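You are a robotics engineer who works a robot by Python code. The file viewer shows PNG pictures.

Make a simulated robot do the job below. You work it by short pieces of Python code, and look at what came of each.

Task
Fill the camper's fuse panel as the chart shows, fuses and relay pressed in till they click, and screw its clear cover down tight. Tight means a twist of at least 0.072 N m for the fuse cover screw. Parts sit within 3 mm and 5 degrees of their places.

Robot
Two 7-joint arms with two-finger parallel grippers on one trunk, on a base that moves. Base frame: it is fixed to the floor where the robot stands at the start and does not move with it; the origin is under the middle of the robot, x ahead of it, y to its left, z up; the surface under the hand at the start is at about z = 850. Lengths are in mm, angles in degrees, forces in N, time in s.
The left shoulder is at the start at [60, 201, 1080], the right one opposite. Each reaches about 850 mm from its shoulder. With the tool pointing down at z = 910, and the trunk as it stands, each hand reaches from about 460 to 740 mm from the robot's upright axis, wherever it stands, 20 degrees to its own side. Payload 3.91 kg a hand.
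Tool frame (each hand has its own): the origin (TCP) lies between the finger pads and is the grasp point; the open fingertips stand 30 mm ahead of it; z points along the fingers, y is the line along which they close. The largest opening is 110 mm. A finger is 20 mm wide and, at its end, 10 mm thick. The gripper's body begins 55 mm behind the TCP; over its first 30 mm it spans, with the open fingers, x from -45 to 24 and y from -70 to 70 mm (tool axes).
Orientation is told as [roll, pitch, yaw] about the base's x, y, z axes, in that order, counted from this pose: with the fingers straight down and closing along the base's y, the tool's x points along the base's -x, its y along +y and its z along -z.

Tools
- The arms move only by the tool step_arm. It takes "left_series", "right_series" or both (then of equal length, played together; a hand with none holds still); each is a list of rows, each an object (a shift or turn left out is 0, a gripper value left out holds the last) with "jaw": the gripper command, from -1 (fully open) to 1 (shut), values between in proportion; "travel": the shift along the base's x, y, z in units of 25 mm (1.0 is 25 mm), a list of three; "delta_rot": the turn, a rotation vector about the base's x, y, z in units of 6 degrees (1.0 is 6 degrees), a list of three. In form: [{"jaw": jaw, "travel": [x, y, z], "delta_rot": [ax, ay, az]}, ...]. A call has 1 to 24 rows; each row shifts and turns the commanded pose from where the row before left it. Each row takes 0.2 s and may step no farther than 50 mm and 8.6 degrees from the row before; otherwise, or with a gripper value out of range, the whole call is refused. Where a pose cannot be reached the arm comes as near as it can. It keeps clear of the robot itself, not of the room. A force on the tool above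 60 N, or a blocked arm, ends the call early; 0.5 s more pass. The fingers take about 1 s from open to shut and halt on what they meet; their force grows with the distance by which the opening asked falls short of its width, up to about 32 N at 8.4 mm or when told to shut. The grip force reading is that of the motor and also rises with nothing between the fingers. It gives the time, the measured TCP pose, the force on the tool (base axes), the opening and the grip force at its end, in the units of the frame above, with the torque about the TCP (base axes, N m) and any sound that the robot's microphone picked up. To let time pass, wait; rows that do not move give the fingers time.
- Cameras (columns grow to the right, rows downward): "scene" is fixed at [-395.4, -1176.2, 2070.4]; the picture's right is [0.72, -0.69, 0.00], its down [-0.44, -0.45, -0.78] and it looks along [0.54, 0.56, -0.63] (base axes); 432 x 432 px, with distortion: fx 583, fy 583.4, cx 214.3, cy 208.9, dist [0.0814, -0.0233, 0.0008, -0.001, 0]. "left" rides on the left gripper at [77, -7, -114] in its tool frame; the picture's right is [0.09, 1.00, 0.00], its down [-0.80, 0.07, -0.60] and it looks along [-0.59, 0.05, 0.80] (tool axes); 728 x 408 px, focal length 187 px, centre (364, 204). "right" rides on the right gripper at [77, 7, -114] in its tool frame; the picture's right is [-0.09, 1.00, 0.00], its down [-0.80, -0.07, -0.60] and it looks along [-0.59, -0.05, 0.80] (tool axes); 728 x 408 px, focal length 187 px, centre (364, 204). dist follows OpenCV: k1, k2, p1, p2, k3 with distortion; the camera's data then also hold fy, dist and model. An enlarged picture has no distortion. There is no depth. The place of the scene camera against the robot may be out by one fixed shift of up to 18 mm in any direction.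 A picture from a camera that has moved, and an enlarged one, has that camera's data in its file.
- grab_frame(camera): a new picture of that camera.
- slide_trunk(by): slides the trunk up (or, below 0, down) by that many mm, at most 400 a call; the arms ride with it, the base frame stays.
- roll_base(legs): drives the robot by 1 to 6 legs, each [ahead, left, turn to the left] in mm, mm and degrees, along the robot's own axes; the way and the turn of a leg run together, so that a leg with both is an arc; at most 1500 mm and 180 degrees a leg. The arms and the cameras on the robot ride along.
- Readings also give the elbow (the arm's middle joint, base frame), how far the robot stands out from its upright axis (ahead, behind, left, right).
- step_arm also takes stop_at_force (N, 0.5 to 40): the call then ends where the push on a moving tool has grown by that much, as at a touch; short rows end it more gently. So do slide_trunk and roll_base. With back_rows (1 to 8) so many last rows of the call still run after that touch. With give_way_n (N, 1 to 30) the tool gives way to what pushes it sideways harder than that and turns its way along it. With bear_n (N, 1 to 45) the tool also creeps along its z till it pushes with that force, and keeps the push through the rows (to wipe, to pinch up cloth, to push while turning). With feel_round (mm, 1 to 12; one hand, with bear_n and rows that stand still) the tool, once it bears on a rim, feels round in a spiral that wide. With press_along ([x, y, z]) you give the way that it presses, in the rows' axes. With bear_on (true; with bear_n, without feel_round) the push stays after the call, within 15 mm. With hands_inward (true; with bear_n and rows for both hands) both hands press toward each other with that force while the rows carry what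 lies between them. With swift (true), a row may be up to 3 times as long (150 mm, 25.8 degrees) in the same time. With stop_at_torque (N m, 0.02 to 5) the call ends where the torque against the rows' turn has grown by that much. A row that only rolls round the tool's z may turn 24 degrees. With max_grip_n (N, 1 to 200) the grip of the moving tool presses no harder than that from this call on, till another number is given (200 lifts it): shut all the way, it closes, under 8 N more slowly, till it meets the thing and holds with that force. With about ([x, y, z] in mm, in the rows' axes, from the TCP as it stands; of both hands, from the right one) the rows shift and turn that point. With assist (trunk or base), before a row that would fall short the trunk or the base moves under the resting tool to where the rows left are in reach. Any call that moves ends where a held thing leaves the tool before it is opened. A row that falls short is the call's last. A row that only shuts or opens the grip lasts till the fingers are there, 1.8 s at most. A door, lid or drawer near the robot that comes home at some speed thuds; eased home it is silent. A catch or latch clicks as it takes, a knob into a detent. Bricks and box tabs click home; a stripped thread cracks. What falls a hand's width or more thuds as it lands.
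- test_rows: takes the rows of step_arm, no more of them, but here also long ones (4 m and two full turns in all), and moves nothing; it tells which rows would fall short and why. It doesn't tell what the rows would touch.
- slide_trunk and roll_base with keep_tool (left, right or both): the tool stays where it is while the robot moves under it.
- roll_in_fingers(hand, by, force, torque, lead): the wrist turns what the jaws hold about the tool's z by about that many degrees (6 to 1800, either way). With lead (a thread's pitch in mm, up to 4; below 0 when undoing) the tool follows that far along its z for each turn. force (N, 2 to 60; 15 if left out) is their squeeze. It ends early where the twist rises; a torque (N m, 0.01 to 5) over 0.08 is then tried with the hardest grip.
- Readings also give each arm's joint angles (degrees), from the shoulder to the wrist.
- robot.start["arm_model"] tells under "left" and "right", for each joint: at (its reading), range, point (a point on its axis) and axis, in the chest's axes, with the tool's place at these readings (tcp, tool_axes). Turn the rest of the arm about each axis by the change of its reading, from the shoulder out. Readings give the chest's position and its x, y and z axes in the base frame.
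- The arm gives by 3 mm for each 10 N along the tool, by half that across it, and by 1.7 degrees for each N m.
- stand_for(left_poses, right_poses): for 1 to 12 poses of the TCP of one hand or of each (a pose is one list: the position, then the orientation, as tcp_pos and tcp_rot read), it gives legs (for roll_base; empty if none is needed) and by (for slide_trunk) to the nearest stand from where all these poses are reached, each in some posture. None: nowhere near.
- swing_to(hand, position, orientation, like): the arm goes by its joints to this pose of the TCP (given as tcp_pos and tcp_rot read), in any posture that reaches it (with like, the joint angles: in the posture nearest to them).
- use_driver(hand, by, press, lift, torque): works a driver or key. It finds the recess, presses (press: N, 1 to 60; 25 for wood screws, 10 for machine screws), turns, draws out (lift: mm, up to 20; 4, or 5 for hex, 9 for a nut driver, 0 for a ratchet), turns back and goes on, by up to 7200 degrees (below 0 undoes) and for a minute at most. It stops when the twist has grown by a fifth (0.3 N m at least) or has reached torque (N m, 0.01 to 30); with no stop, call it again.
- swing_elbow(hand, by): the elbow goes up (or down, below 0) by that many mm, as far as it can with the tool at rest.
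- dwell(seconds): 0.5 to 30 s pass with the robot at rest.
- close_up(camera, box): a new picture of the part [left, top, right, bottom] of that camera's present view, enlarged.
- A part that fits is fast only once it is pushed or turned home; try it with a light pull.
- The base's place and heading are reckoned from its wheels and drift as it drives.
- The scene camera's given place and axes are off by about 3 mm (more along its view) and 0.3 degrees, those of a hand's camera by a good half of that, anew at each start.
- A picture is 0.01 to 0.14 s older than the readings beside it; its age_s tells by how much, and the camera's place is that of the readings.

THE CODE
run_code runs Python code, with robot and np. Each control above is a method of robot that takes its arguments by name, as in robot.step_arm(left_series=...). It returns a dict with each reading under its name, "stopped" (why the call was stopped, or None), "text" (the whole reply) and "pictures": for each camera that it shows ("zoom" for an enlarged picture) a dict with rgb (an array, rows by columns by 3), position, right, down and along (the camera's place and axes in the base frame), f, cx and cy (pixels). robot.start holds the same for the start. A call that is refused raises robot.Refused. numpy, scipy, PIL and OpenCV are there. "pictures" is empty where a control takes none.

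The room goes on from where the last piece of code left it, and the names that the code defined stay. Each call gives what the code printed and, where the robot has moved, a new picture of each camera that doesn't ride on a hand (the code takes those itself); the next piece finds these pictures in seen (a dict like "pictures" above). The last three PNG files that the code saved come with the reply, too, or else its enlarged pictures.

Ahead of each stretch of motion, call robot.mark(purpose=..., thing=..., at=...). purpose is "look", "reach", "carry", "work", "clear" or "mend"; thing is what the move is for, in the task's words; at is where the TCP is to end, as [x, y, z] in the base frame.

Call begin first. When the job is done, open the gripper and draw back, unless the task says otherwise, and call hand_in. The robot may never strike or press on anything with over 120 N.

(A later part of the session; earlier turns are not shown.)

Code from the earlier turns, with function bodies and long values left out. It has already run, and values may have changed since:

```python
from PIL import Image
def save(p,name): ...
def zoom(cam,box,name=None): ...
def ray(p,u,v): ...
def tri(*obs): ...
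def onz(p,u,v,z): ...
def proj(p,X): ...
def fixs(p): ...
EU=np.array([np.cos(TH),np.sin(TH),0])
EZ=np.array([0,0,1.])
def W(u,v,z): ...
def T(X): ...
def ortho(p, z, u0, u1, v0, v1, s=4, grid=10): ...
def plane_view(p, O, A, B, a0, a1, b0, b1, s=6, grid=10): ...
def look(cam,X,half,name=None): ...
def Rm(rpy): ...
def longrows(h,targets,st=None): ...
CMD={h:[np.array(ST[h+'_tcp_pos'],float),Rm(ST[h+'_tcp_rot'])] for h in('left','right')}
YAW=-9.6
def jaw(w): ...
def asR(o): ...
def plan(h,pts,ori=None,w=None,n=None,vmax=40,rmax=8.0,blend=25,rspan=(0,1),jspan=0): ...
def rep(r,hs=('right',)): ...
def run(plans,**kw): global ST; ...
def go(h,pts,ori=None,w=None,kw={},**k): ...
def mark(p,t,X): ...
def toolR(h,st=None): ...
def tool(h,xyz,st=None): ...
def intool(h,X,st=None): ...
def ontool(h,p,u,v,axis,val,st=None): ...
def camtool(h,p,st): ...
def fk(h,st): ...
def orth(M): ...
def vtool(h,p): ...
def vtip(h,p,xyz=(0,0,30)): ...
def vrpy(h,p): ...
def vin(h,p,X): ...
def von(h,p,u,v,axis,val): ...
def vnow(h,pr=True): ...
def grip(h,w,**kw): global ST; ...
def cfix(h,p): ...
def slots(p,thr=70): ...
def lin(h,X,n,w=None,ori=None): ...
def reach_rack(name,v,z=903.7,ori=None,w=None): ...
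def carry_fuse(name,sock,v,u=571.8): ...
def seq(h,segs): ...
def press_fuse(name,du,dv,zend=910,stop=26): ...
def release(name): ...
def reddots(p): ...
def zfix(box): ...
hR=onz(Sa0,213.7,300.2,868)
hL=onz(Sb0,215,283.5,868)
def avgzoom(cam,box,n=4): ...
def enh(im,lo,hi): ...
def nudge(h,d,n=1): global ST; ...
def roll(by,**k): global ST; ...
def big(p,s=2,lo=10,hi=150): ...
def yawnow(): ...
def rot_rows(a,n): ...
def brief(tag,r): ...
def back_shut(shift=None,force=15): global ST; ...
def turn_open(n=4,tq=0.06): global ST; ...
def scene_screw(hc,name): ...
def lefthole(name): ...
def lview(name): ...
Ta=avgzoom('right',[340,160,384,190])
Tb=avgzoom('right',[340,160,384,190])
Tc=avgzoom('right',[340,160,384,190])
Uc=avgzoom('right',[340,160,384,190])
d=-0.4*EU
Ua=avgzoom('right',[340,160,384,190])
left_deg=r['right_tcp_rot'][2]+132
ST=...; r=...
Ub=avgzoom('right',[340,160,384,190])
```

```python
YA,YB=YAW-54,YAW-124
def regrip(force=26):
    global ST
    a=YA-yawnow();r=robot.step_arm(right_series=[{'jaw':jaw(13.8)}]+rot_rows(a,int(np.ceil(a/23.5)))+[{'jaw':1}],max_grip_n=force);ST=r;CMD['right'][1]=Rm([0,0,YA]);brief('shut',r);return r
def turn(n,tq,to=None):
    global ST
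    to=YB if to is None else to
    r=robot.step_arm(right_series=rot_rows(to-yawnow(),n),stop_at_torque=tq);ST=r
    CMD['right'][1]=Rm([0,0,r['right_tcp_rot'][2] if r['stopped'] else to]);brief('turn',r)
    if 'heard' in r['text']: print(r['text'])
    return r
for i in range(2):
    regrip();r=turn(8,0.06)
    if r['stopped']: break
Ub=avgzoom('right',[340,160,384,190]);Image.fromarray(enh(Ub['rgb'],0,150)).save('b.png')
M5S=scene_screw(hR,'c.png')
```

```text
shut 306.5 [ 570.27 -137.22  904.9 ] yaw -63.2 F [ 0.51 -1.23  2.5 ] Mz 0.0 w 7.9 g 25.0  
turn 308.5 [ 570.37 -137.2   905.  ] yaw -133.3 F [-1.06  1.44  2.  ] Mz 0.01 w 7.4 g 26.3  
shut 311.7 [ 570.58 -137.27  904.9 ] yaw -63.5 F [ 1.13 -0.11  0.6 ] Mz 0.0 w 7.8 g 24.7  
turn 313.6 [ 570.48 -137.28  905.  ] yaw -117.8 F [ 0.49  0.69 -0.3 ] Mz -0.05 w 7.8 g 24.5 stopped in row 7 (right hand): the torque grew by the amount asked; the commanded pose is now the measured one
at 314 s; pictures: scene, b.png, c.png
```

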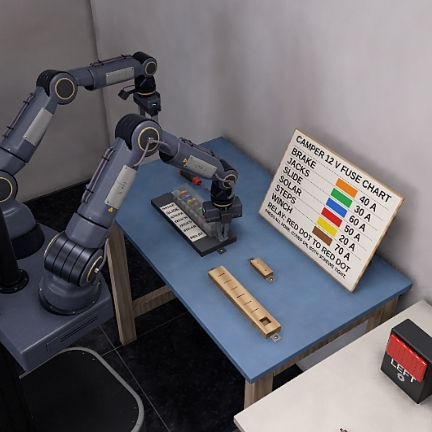

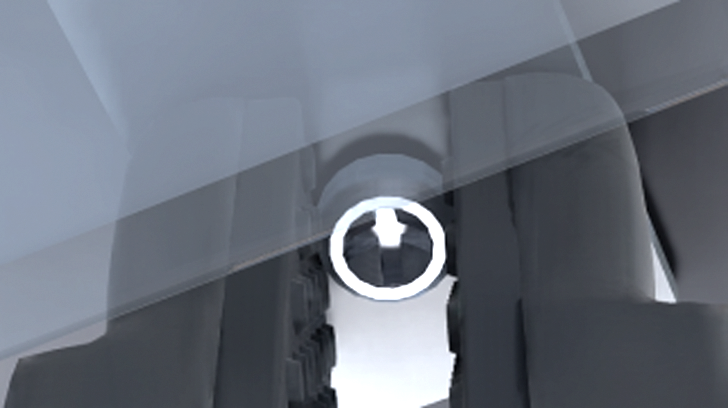

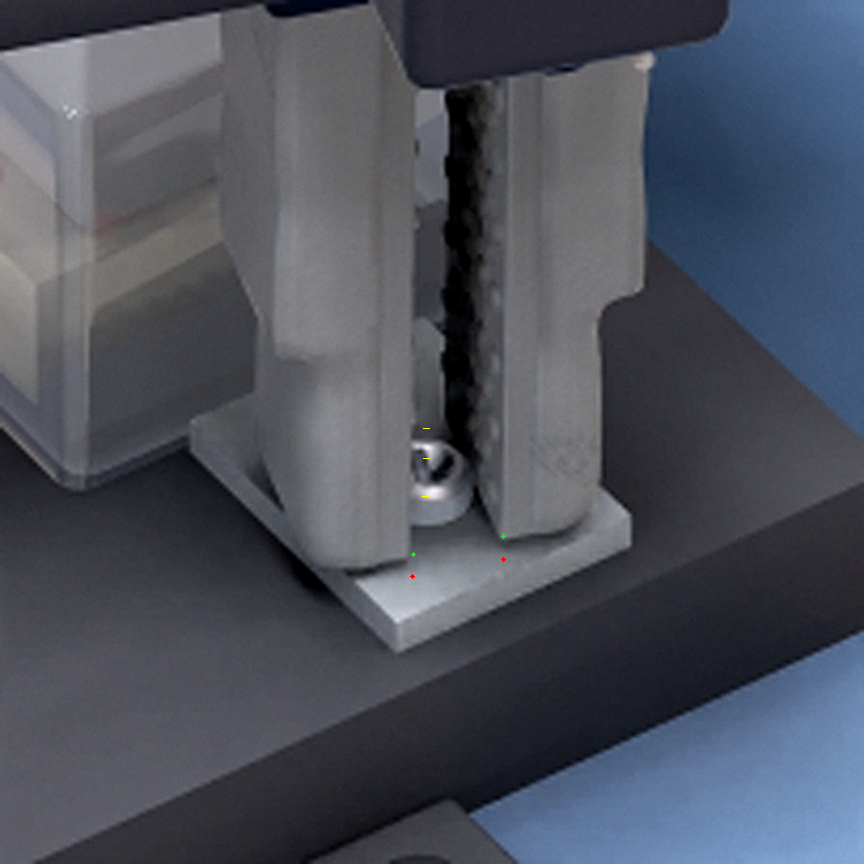

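```python
d=-0.7*EZ
r=robot.step_arm(right_series=[{'jaw':jaw(13.8)},{'travel':list(d/25),'delta_rot':[0,0,8/6]}]+rot_rows(42,2)+[{'jaw':1}],max_grip_n=26);ST=r;CMD['right'][0]=CMD['right'][0]+d;brief('shut',r)
CMD['right'][1]=Rm([0,0,r['right_tcp_rot'][2]])
Ua=avgzoom('right',[340,160,384,190]);Image.fromarray(enh(Ua['rgb'],0,150)).save('a.png')
r=turn(24,0.11,to=yawnow()-48);rep(r)
Ub=avgzoom('right',[340,160,384,190]);Image.fromarray(enh(Ub['rgb'],0,150)).save('b.png')
M6S=scene_screw(hR,'c.png')
```

```text
shut 316.2 [ 570.6  -137.37  904.6 ] yaw -67.5 F [0.95 0.36 0.6 ] Mz 0.05 w 7.8 g 24.9  
turn 322.1 [ 570.45 -137.69  905.  ] yaw -115.1 F [-0.55  1.43  3.4 ] Mz 0.09 w 7.6 g 26.2  
right t 322.1 uvz [ 570.45 -137.69  905.  ] cmd [ 573.66 -135.57  902.1 ] rot [-0.3, 0.1, -115.1] F [-0.55  1.43  3.4 ] M [0.03, 0.02, 0.09] w 7.6 g 26.2 stop None
    ["right joints allow a turn about the tool's z of: [100.0, -320.0]"]
at 322 s; pictures: scene, a.png, b.png, c.png
```

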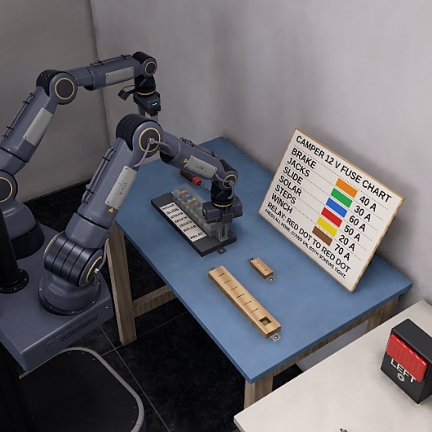

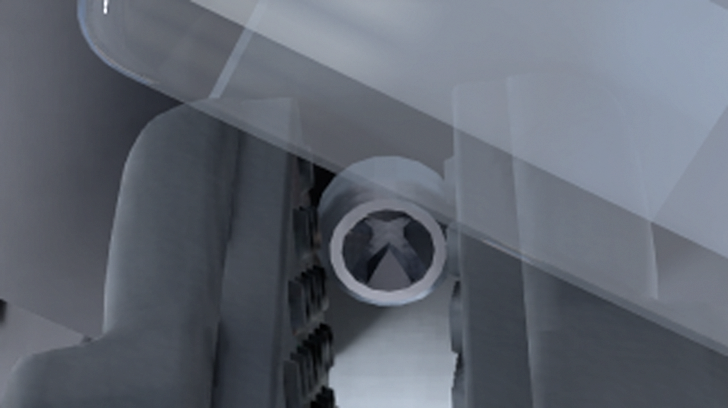

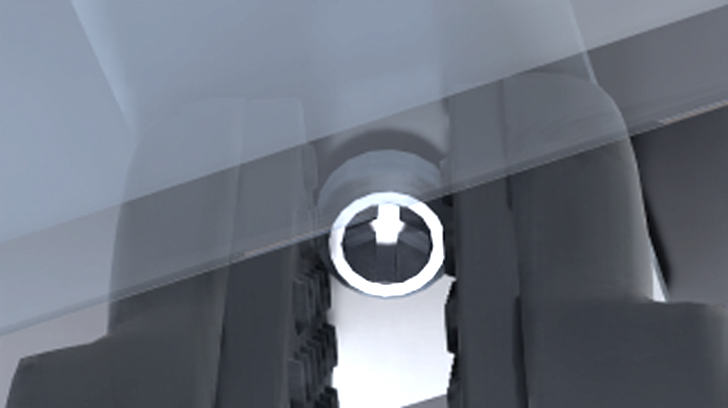

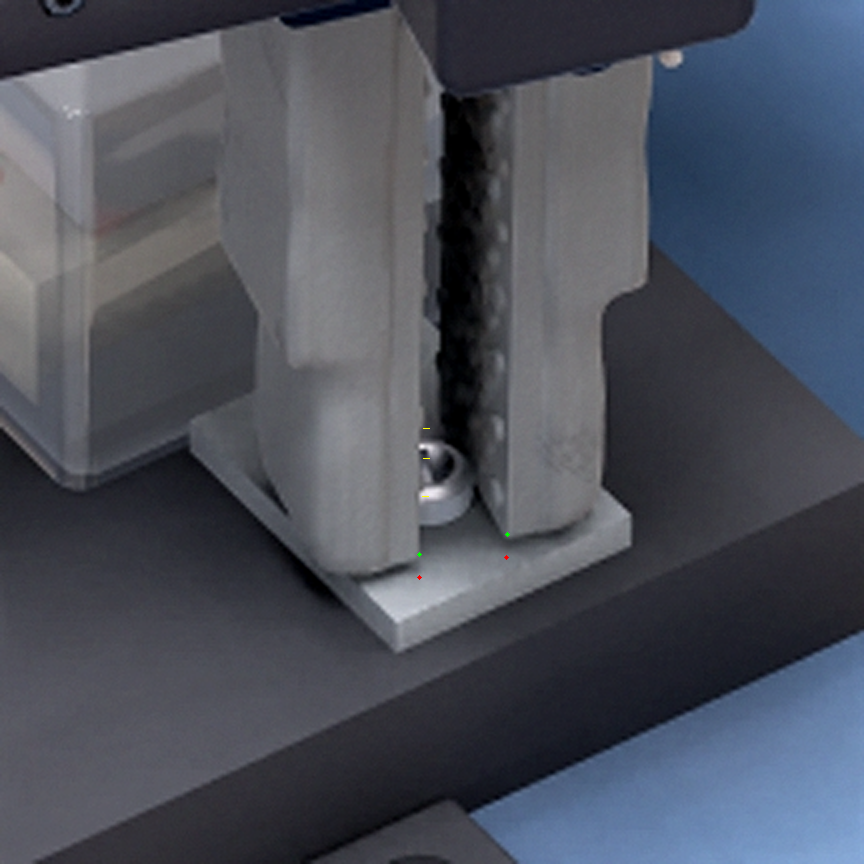

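```python
r=robot.step_arm(right_series=[{'jaw':1}]+rot_rows(-16,6),max_grip_n=200,stop_at_torque=0.15);ST=r;brief('full',r);rep(r)
CMD['right'][1]=Rm([0,0,r['right_tcp_rot'][2]])
for i in range(2):
    r=robot.dwell(seconds=0.5);ST=r;brief('dwell',r)
print(r['text'])
Uc=avgzoom('right',[340,160,384,190]);Image.fromarray(enh(Uc['rgb'],0,150)).save('b.png')
M7S=scene_screw(hR,'c.png')
```

```text
full 323.7 [ 570.3  -137.42  905.  ] yaw -131.2 F [-0.16 -1.45  2.9 ] Mz 0.06 w 7.6 g 26.7  
right t 323.7 uvz [ 570.3  -137.42  905.  ] cmd [ 573.66 -135.57  902.1 ] rot [-0.3, -0.1, -131.2] F [-0.16 -1.45  2.9 ] M [-0.03, 0.02, 0.06] w 7.6 g 26.7 stop None
    ["right joints allow a turn about the tool's z of: [80.0, -340.0]"]
dwell 324.2 [ 570.32 -137.51  905.  ] yaw -131.4 F [-0.19 -1.86  3.3 ] Mz 0.04 w 7.6 g 26.0  
dwell 324.7 [ 570.32 -137.51  905.  ] yaw -131.4 F [ 0.74 -0.79  2.9 ] Mz 0.03 w 7.6 g 26.6  
t: 324.7
left_tcp_pos: [649.0, 246.9, 1038.1]
left_tcp_rot: [0.1, -0.1, -9.7]
left_wrist_force: [-0.1, 0.2, 1.1]
left_mean force: [-0.02, -0.05, 0.0]
left_moment: [0.0, 0.03, -0.02]
left_grip_width: 75.8
left_grasp_force: 0.1
left_joint angles: [-3.8, 54.4, -6.8, 40.6, -14.6, 84.8, -8.6]
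left_elbow: [331.7, 252.4, 1271.7]
right_tcp_pos: [539.4, -230.7, 905.0]
right_tcp_rot: [-0.2, 0.1, -131.4]
right_wrist_force: [0.6, -0.9, 2.9]
right_mean force: [-0.15, -1.28, 3.37]
right_moment: [-0.03, 0.05, 0.03]
right_grip_width: 7.6
right_grasp_force: 26.6
right_joint angles: [-25.2, 53.7, -44.9, 85.0, 19.3, 50.8, 114.4]
right_elbow: [308.2, -161.1, 1309.3]
trunk travel left (down, up): [-525.0, 65.0]
robot x, y, heading: [0.2, 2.0, -0.0]
stands out: [696.0, 287.0, 312.0, 294.0]
chest position: [2.6, -0.1, 1080.1]
chest axes: [[1.0, 0.0, -0.0026], [0.0, 1.0, -0.0001], [0.0026, 0.0001, 1.0]]
at 325 s; pictures: scene, b.png, c.png
```

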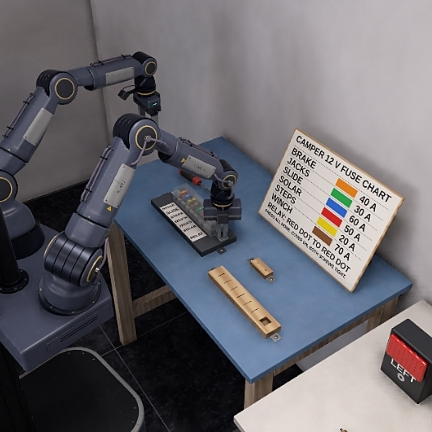

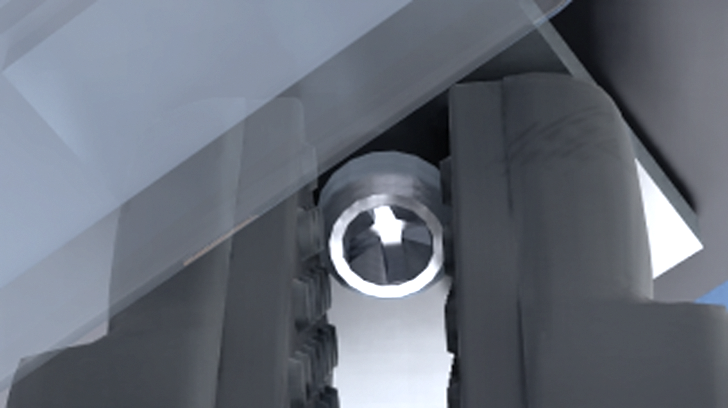

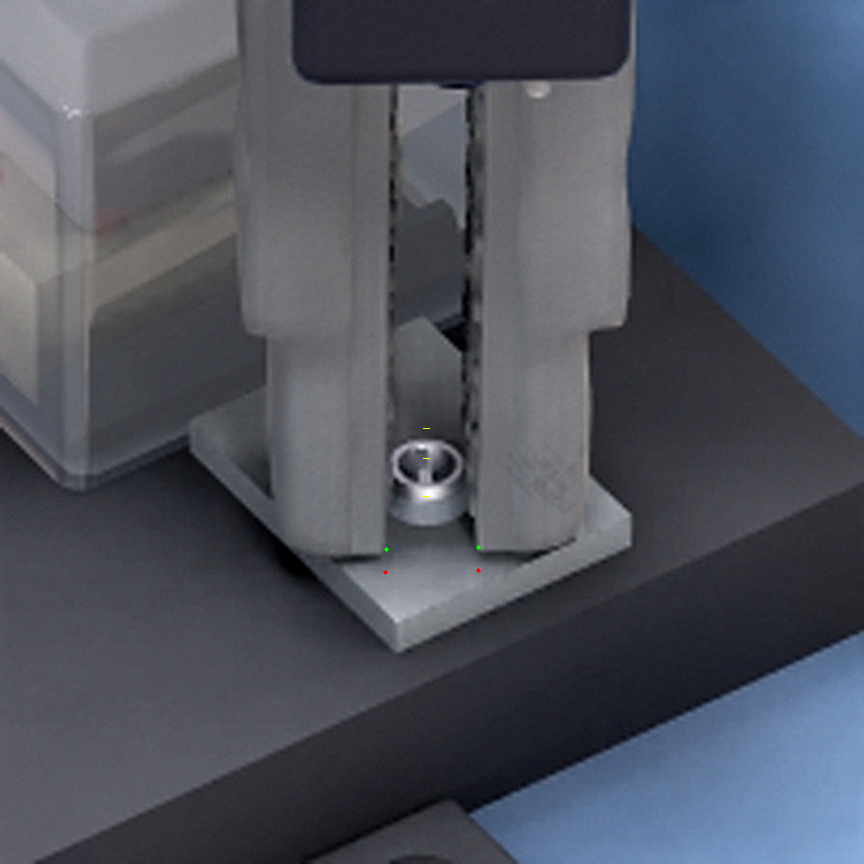

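```python
YA=YAW-85
r=regrip(force=200)
Ua=avgzoom('right',[340,160,384,190]);Image.fromarray(enh(Ua['rgb'],0,150)).save('a.png')
r=turn(8,0.09,to=yawnow()-20);rep(r)
Ub=avgzoom('right',[340,160,384,190]);Image.fromarray(enh(Ub['rgb'],0,150)).save('b.png')
M8S=scene_screw(hR,'c.png')
```

```text
shut 327.1 [ 570.6  -137.97  904.9 ] yaw -94.7 F [-0.44 -1.6   2.2 ] Mz -0.01 w 7.7 g 32.1  
turn 328.1 [ 570.65 -137.66  904.9 ] yaw -98.5 F [ 0.59 -0.51 -0.1 ] Mz -0.03 w 7.2 g 32.3 stopped in row 3 (right hand): the torque grew by the amount asked; the commanded pose is now the measured one 
right t 328.1 uvz [ 570.65 -137.66  904.9 ] cmd [ 573.66 -135.57  902.1 ] rot [-0.3, -0.1, -98.5] F [ 0.59 -0.51 -0.1 ] M [-0.01, -0.02, -0.03] w 7.2 g 32.3 stop stopped in row 3 (right hand): the torque grew by the amount asked; the commanded pose is now the measured one
    ["right joints allow a turn about the tool's z of: [110.0, -300.0]", 'stopped in row 3 (right hand): the torque grew by the amount asked; the commanded pose is now the measured one']
at 328 s; pictures: scene, a.png, b.png, c.png
```

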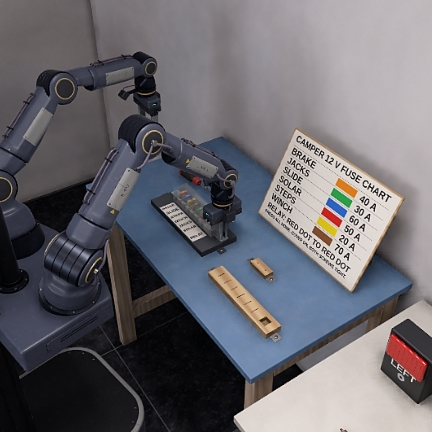

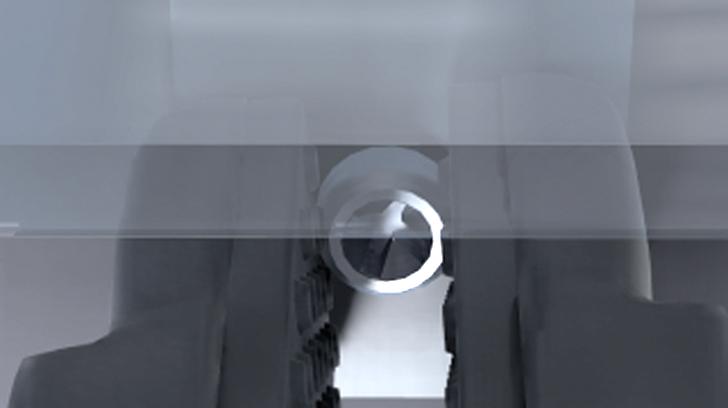

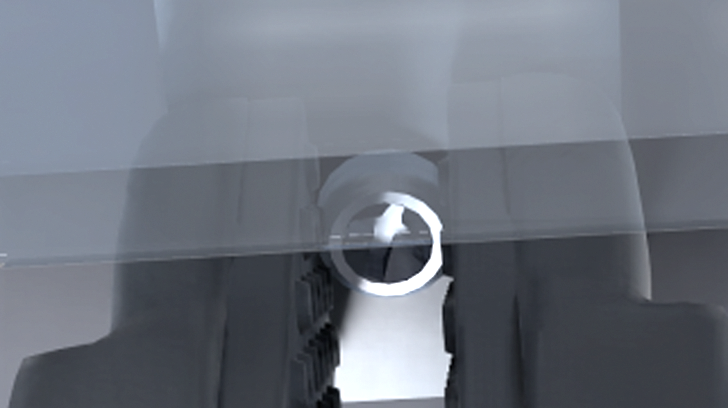

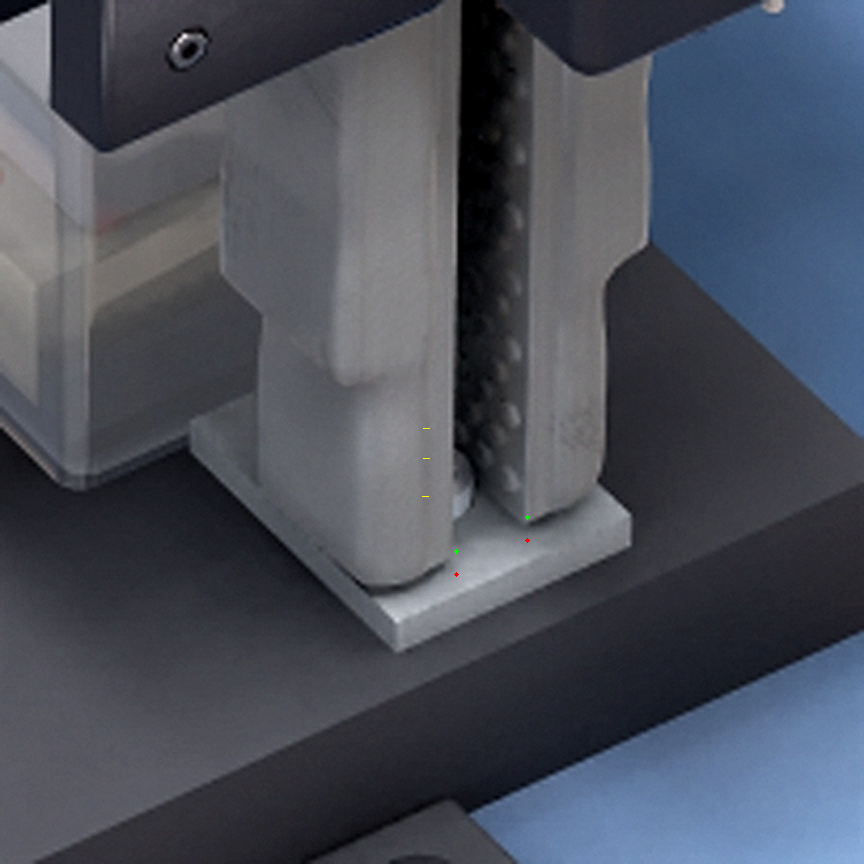

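```python
r=turn(6,0.115,to=yawnow()-20);rep(r)
Ub=avgzoom('right',[340,160,384,190]);Image.fromarray(enh(Ub['rgb'],0,150)).save('b.png')
M9S=scene_screw(hR,'c.png')
```

```text
turn 329.1 [ 570.58 -137.27  905.  ] yaw -101.9 F [ 1.68  0.28 -0.3 ] Mz -0.05 w 7.5 g 31.9 stopped in row 3 (right hand): the torque grew by the amount asked; the commanded pose is now the measured one 
right t 329.1 uvz [ 570.58 -137.27  905.  ] cmd [ 573.66 -135.57  902.1 ] rot [-0.4, -0.2, -101.9] F [ 1.68  0.28 -0.3 ] M [0.02, -0.02, -0.05] w 7.5 g 31.9 stop stopped in row 3 (right hand): the torque grew by the amount asked; the commanded pose is now the measured one
    ["right joints allow a turn about the tool's z of: [110.0, -310.0]", 'stopped in row 3 (right hand): the torque grew by the amount asked; the commanded pose is now the measured one']
at 329 s; pictures: scene, b.png, c.png
```

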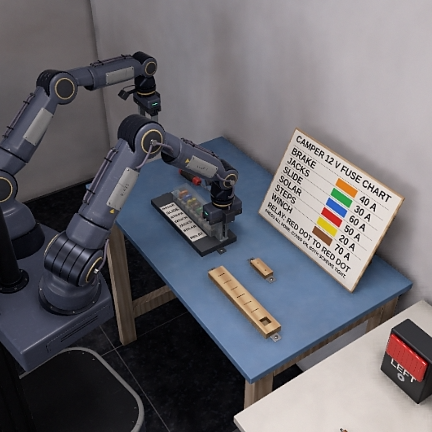

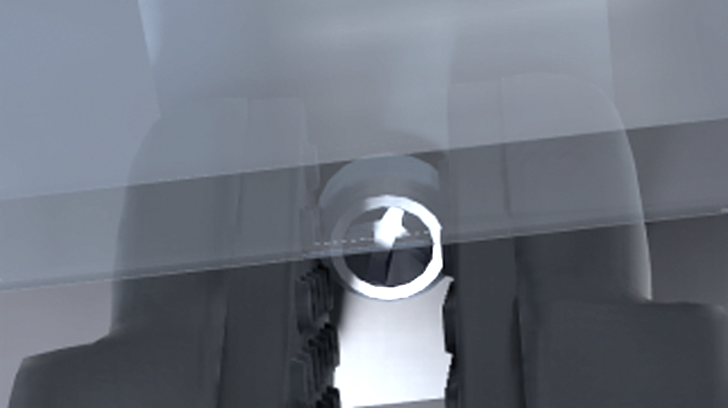

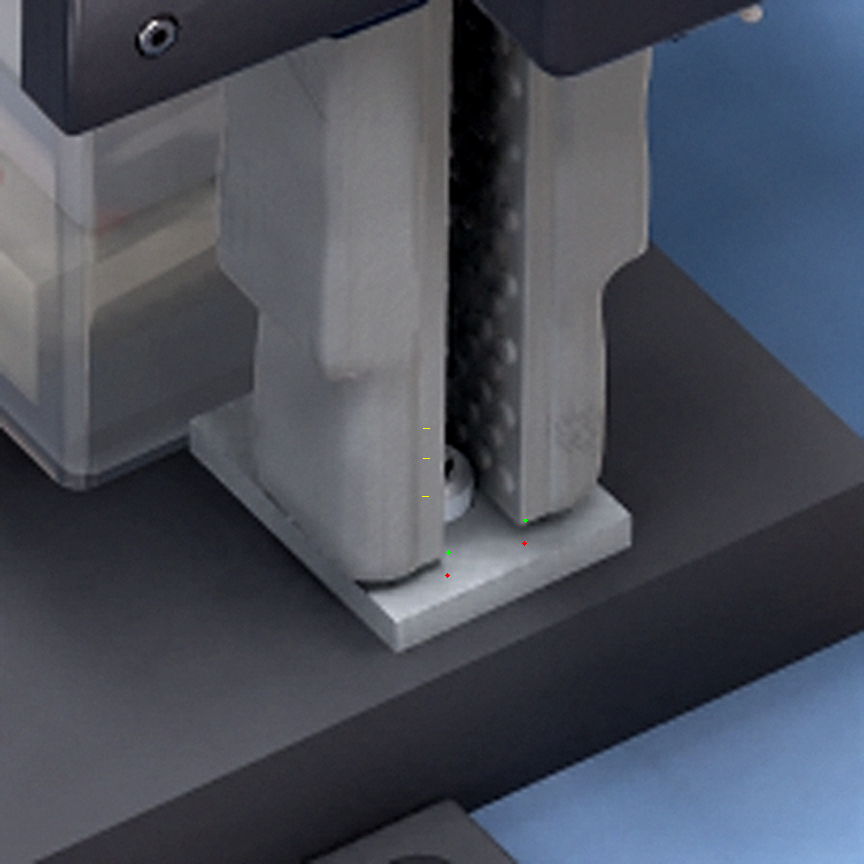

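```python
def plain_turn(a,n):
    global ST
    r=robot.step_arm(right_series=rot_rows(-a,n));ST=r;CMD['right'][1]=Rm([0,0,r['right_tcp_rot'][2]]);rep(r);return r
r=plain_turn(20,5)
Uc=avgzoom('right',[340,160,384,190]);Image.fromarray(enh(Uc['rgb'],0,150)).save('b.png')
M10S=scene_screw(hR,'c.png')
```

```text
right t 330.8 uvz [ 570.66 -137.15  905.1 ] cmd [ 573.66 -135.57  902.1 ] rot [-0.4, -0.2, -121.8] F [-0.53  0.72  0.1 ] M [0.03, 0.01, 0.0] w 7.7 g 32.1 stop None
    ["right joints allow a turn about the tool's z of: [90.0, -330.0]"]
at 331 s; pictures: scene, b.png, c.png
```

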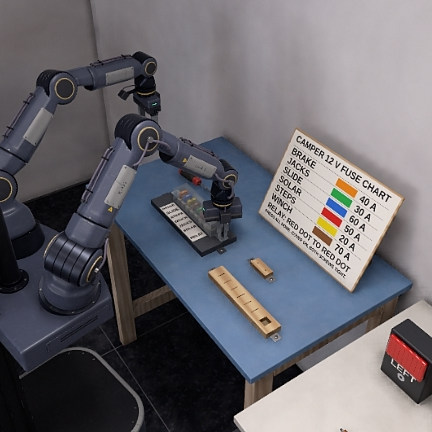

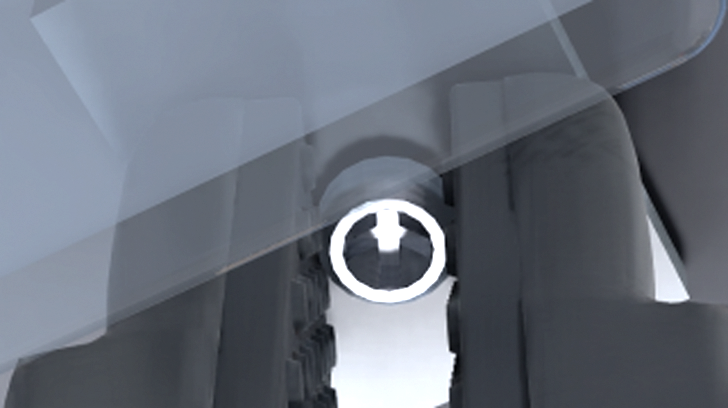

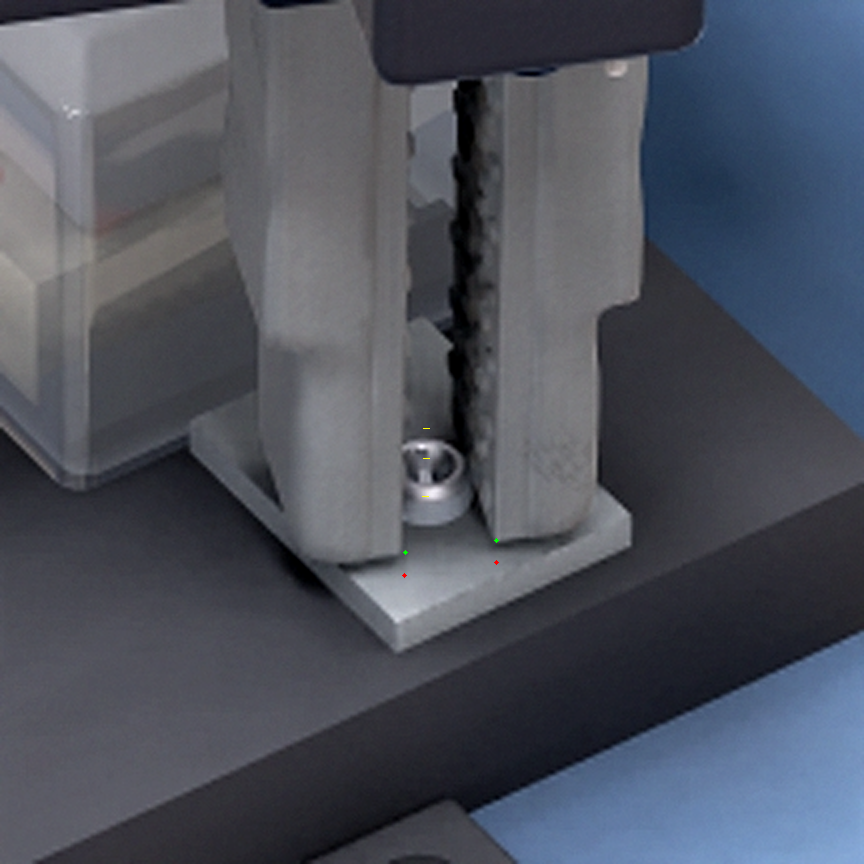

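```python
def relcorner(p,head,corner,zh=26.2,zt=30.6):
    s=vtip('right',p,von('right',p,*head,2,zh));c_=vtip('right',p,von('right',p,*corner,2,zt));return T(c_-s)[:2]
print('before tighten',relcorner(Ta,(387.5,254),(686,200)))
print('after 0.11',relcorner(Tb,(387,253),(655,78)),relcorner(Tb,(387,253),(199,15)))
print('after 8 deg',relcorner(Tc,(387,253),(637,52)),relcorner(Tc,(387,253),(177,34)))
a=scene_screw(hL,'a.png');b=lview('b.png')
```

```text
before tighten [14.45 12.24]
after 0.11 [14.8  12.04] [-13.32  11.94]
after 8 deg [15.02 11.68] [-12.99  12.36]
at 331 s; pictures: a.png, b.png
```

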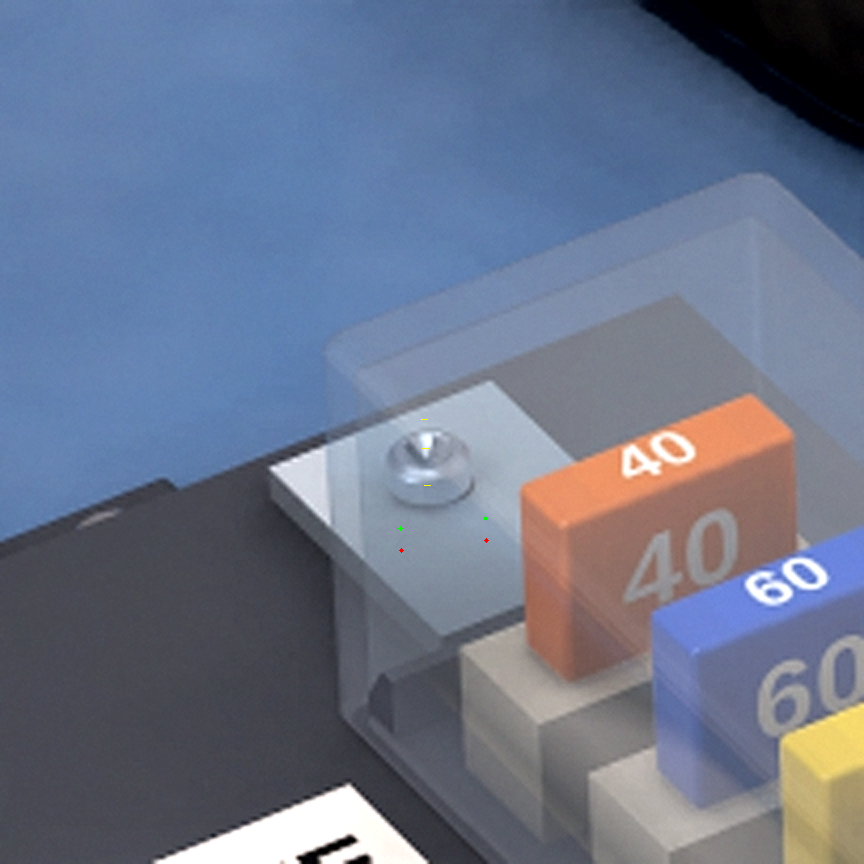

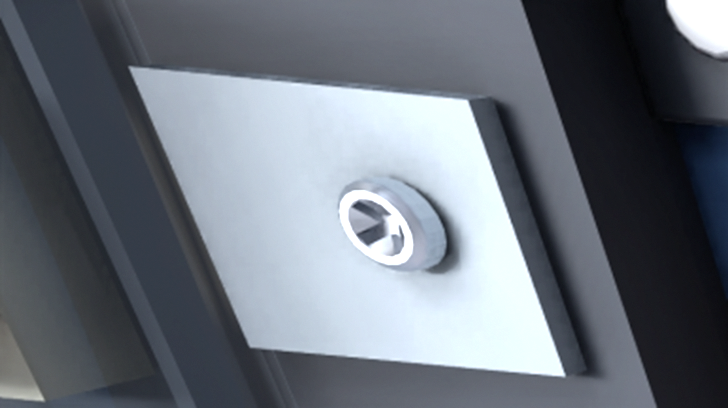

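```python
CMD['right'][0][2]=903.3
c=T(CMD['right'][0]);mark('clear','first cover screw',W(c[0],c[1],960))
r=grip('right',15)
Ud=avgzoom('right',[340,160,384,190]);Image.fromarray(enh(Ud['rgb'],0,150)).save('b.png')
CMD['right'][1]=Rm(r['right_tcp_rot'])
g=W(574.0,136.0,913)
mark('reach','second cover screw',W(574.0,135.7,903))
r=go('right',[W(c[0],c[1],968),W(574.0,136.0,968),g],YAW-54,blend=18,rspan=(0.18,0.85))
N1=cfix('right',avgzoom('right',[330,140,394,190]));Image.fromarray(enh(N1['rgb'],0,150)).save('a.png')
print(vrpy('right',N1))
N1S=scene_screw(hR,'c.png')
```

```text
right t 331.8 uvz [ 572.23 -138.    905.  ] cmd [ 573.66 -135.57  903.3 ] rot [-0.4, -0.3, -121.8] F [-0.2  -0.03 -0.7 ] M [-0.03, 0.02, 0.01] w 14.6 g 0.0 stop None
    ["right joints allow a turn about the tool's z of: [90.0, -330.0]"]
right t 335.0 uvz [571.82 133.63 914.4 ] cmd [574. 136. 913.] rot [0.1, 0.2, -63.6] F [-0.25 -0.35 -0.8 ] M [-0.01, 0.04, 0.02] w 14.6 g 0.0 stop None
    ["right joints allow a turn about the tool's z of: [100.0, -280.0]"]
[  0.16   0.05 -63.68]
at 335 s; pictures: scene, b.png, a.png, c.png
```

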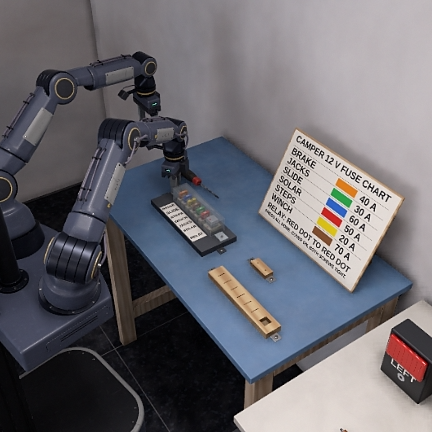

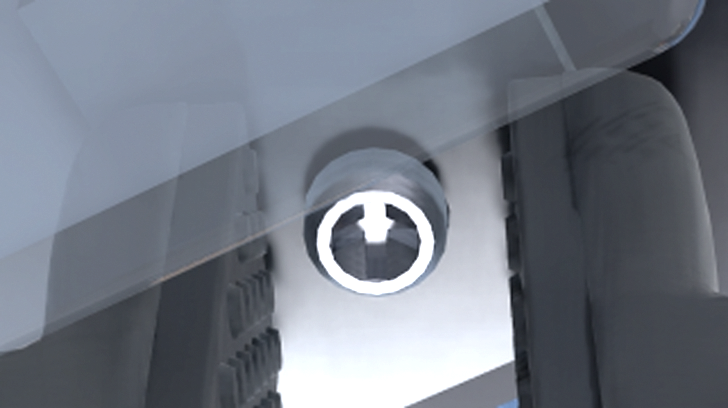

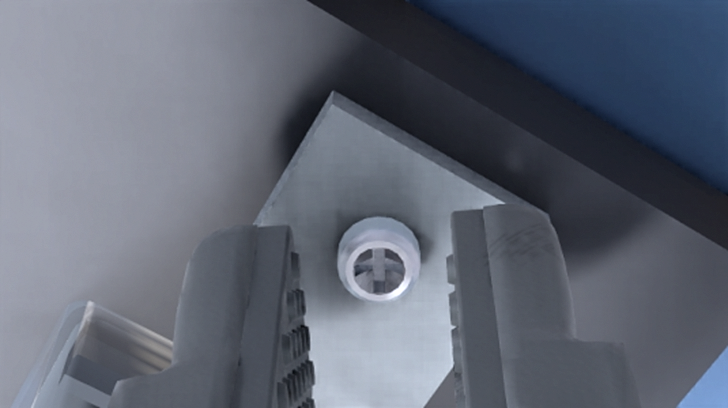

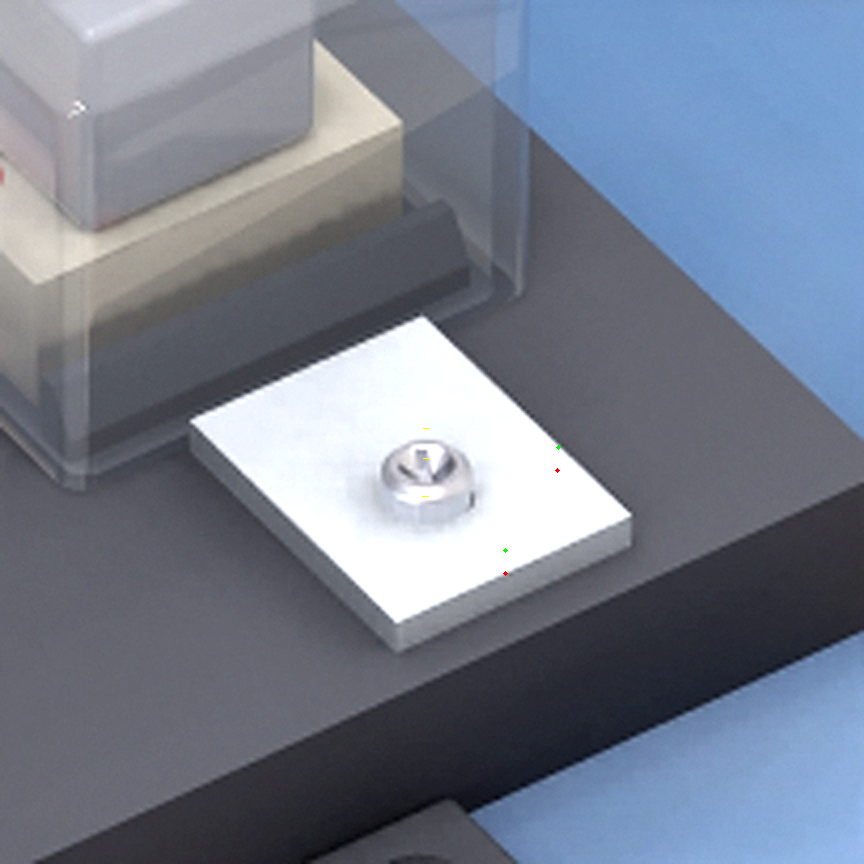

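```python
s=von('right',N1,378.5,270,2,36.5);Rt=vtool('right',N1)[1];print(s)
g=CMD['right'][0]+(Rt@[s[0]-0.8,s[1]-0.3,0])*[1,1,0];c=T(g);print(c)
r=run({'right':seq('right',[(W(c[0],c[1],909),1),(W(c[0],c[1],903.2),3)])},stop_at_force=3)
CMD['right'][0]=W(c[0],c[1],903.2)
N2=cfix('right',avgzoom('right',[340,160,384,190]));Image.fromarray(enh(N2['rgb'],0,150)).save('a.png')
N2L=lview('b.png')
N2S=scene_screw(hL,'c.png')
```

```text
[ 0.5   0.33 36.5 ]
[574.2  135.77 913.  ]
right t 336.1 uvz [574.43 134.38 905.5 ] cmd [574.2  135.77 903.2 ] rot [0.1, 0.2, -63.6] F [ 0.26 -0.36  0.1 ] M [0.01, 0.03, -0.01] w 14.6 g 0.0 stop None
    ["right joints allow a turn about the tool's z of: [100.0, -280.0]"]
at 336 s; pictures: scene, a.png, b.png, c.png
```

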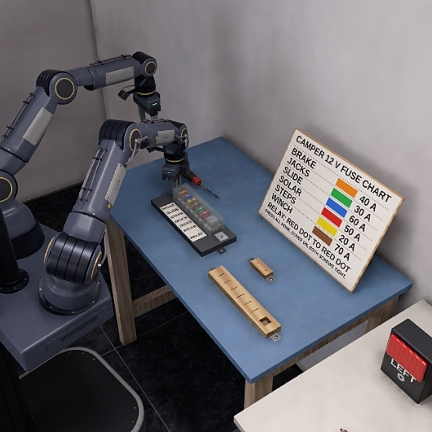

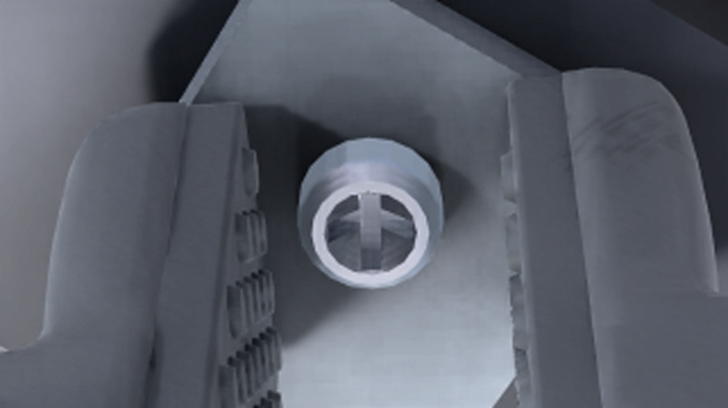

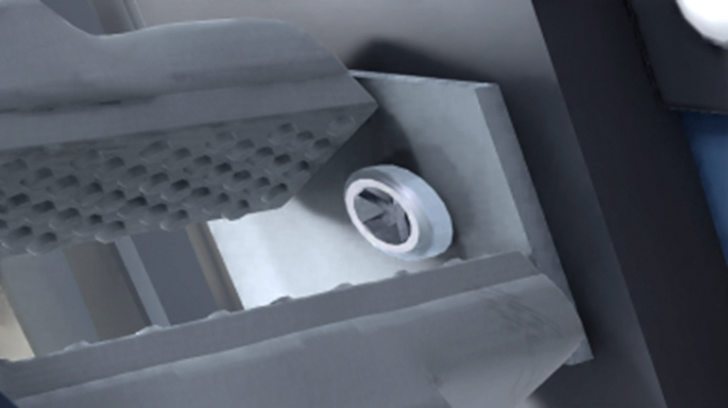

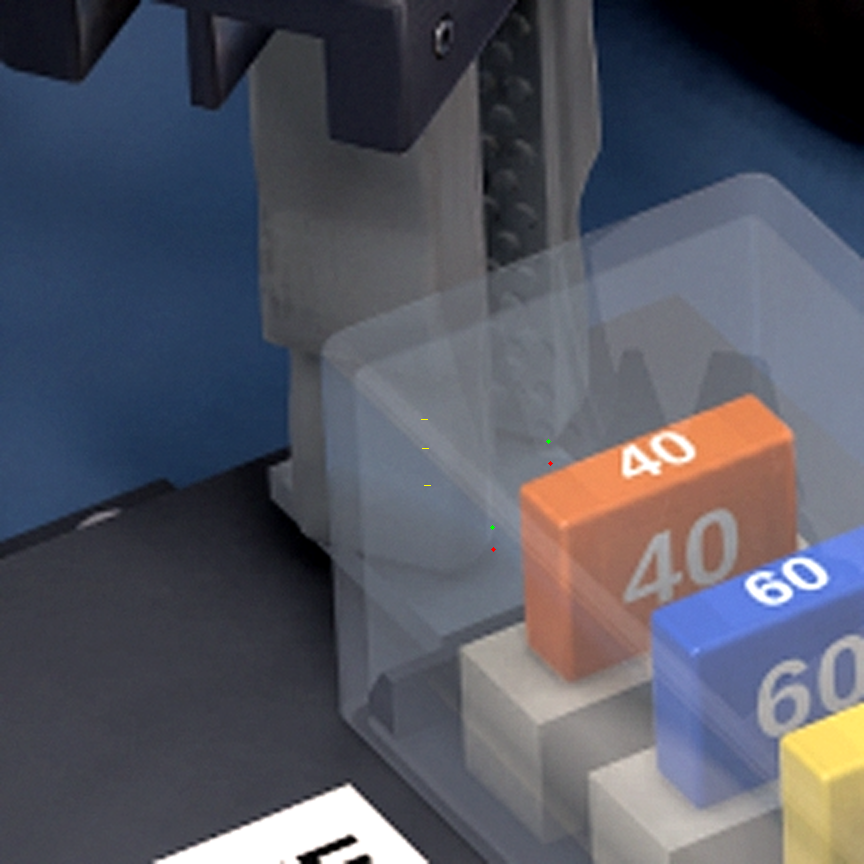

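```python
Ht=onz(N2L,381,216.5,876.9);Rt=vtool('right',N2)[1]
for h in(26,27,28,29,30):
    s=von('right',N2,370,233,2,h)
    ca=von('right',N2,242,102,2,30);cb=von('right',N2,509,78,2,30)
    print(h,s,proj(N2L,Ht+Rt@(ca-s)),proj(N2L,Ht+Rt@(cb-s)))
print(ca,cb)
```

```text
26 [ 2.21 -0.63 26.  ] [383.16 108.31] [521.44 251.43]
27 [ 1.67 -0.69 27.  ] [380.02 106.76] [518.94 250.49]
28 [ 1.14 -0.75 28.  ] [376.86 105.19] [516.42 249.53]
29 [ 0.6 -0.8 29. ] [373.67 103.62] [513.89 248.57]
30 [ 0.06 -0.86 30.  ] [370.46 102.03] [511.33 247.6 ]
[ 9.79 -7.85 30.  ] [ 9.92  8.6  30.  ]
at 336 s; pictures: none, as the robot has not moved
```

```python
mark('work','tighten the second cover screw',CMD['right'][0])
d=(Rt@[0.7,-1.0,0])*[1,1,0]+[0,0,-0.6]
r=robot.step_arm(right_series=[{'travel':list(d/25)},{'jaw':1}],max_grip_n=200);ST=r;CMD['right'][0]=CMD['right'][0]+d;brief('shut',r)
Va=avgzoom('right',[340,160,384,190]);Image.fromarray(enh(Va['rgb'],0,150)).save('a.png')
YA,YB=YAW-54,YAW-126
r=turn(12,0.10);rep(r)
Vb=avgzoom('right',[340,160,384,190]);Image.fromarray(enh(Vb['rgb'],0,150)).save('b.png')
N3S=scene_screw(hL,'c.png')
```

```text
shut 337.0 [571.21 134.85 905.4 ] yaw -63.6 F [0.15 0.33 0.6 ] Mz 0.04 w 7.9 g 32.2  
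turn 339.8 [570.68 134.96 905.3 ] yaw -135.8 F [-3.98  0.14  0.4 ] Mz -0.02 w 7.9 g 31.9  
right t 339.8 uvz [570.68 134.96 905.3 ] cmd [572.98 135.75 902.6 ] rot [-0.2, -0.1, -135.8] F [-3.98  0.14  0.4 ] M [0.01, 0.09, -0.02] w 7.9 g 31.9 stop None
    ["right joints allow a turn about the tool's z of: [30.0, -350.0]"]
at 340 s; pictures: scene, a.png, b.png, c.png
```

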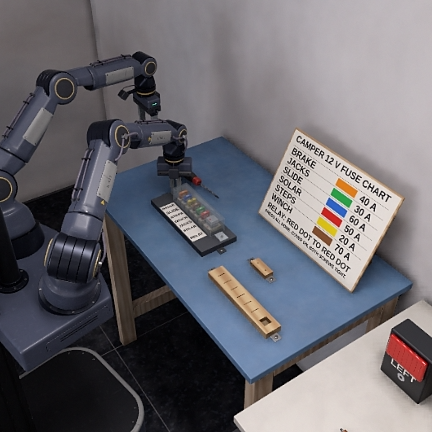

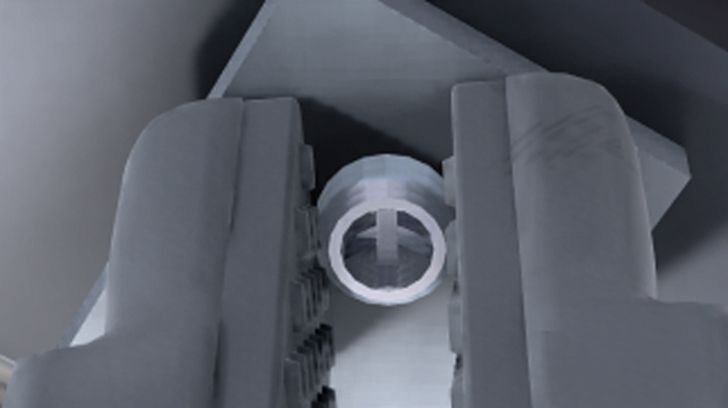

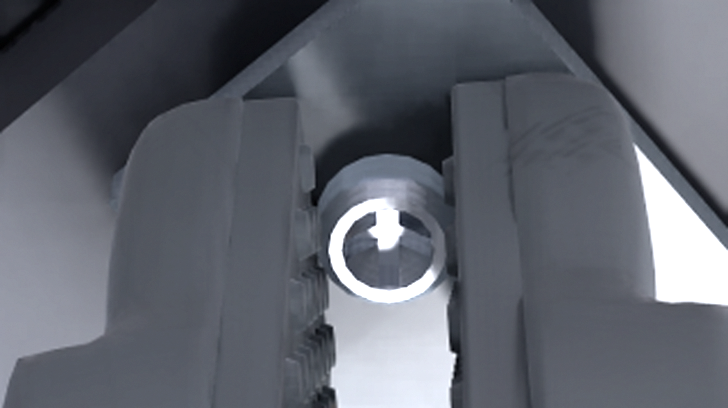

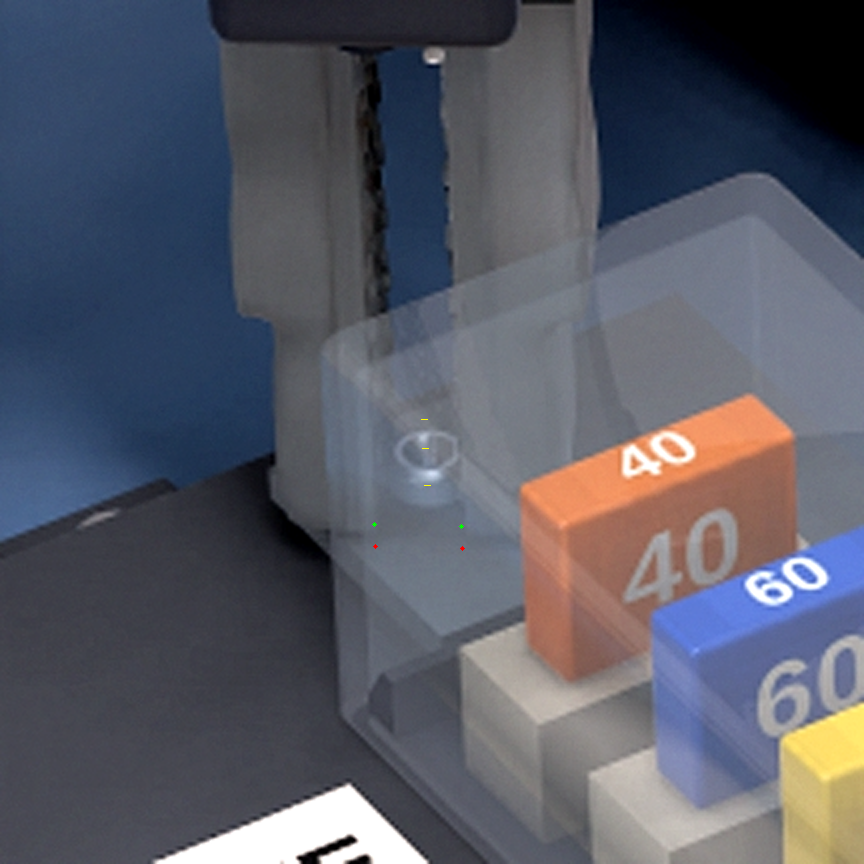

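```python
for i in range(4):
    regrip(force=200)
    Va=avgzoom('right',[340,160,384,190]);Image.fromarray(enh(Va['rgb'],0,150)).save('a.png')
    r=turn(10,0.09)
    if r['stopped']: break
Vb=avgzoom('right',[340,160,384,190]);Image.fromarray(enh(Vb['rgb'],0,150)).save('b.png')
N3S=scene_screw(hL,'c.png')
```

```text
shut 342.1 [571.47 134.49 905.8 ] yaw -63.4 F [ 1.47 -1.48  2.2 ] Mz -0.03 w 7.6 g 31.9  
turn 344.5 [571.11 134.22 904.2 ] yaw -135.8 F [0.  0.  2.3] Mz 0.05 w 7.5 g 32.0  
shut 347.0 [571.97 134.57 904.7 ] yaw -63.3 F [ 0.08 -0.49  0.4 ] Mz 0.04 w 7.6 g 31.7  
turn 349.4 [571.69 134.42 904.7 ] yaw -135.7 F [-3.96 -0.57  1.8 ] Mz 0.02 w 7.5 g 32.3  
shut 352.1 [572.23 134.21 904.7 ] yaw -63.6 F [-1.17 -0.3   0.7 ] Mz -0.01 w 7.6 g 32.2  
turn 354.5 [570.87 133.27 904.7 ] yaw -135.7 F [-1.36 -0.94  1.3 ] Mz 0.05 w 7.6 g 31.4  
shut 356.8 [571.69 135.03 904.9 ] yaw -63.5 F [ 0.79 -1.08  0.3 ] Mz -0.02 w 7.5 g 32.2  
turn 358.9 [571.67 135.13 904.8 ] yaw -98.5 F [-0.98 -0.78  0.5 ] Mz -0.02 w 7.5 g 32.0 stopped in row 6 (right hand): the torque grew by the amount asked; the commanded pose is now the measured one
at 359 s; pictures: scene, a.png, b.png, c.png
```

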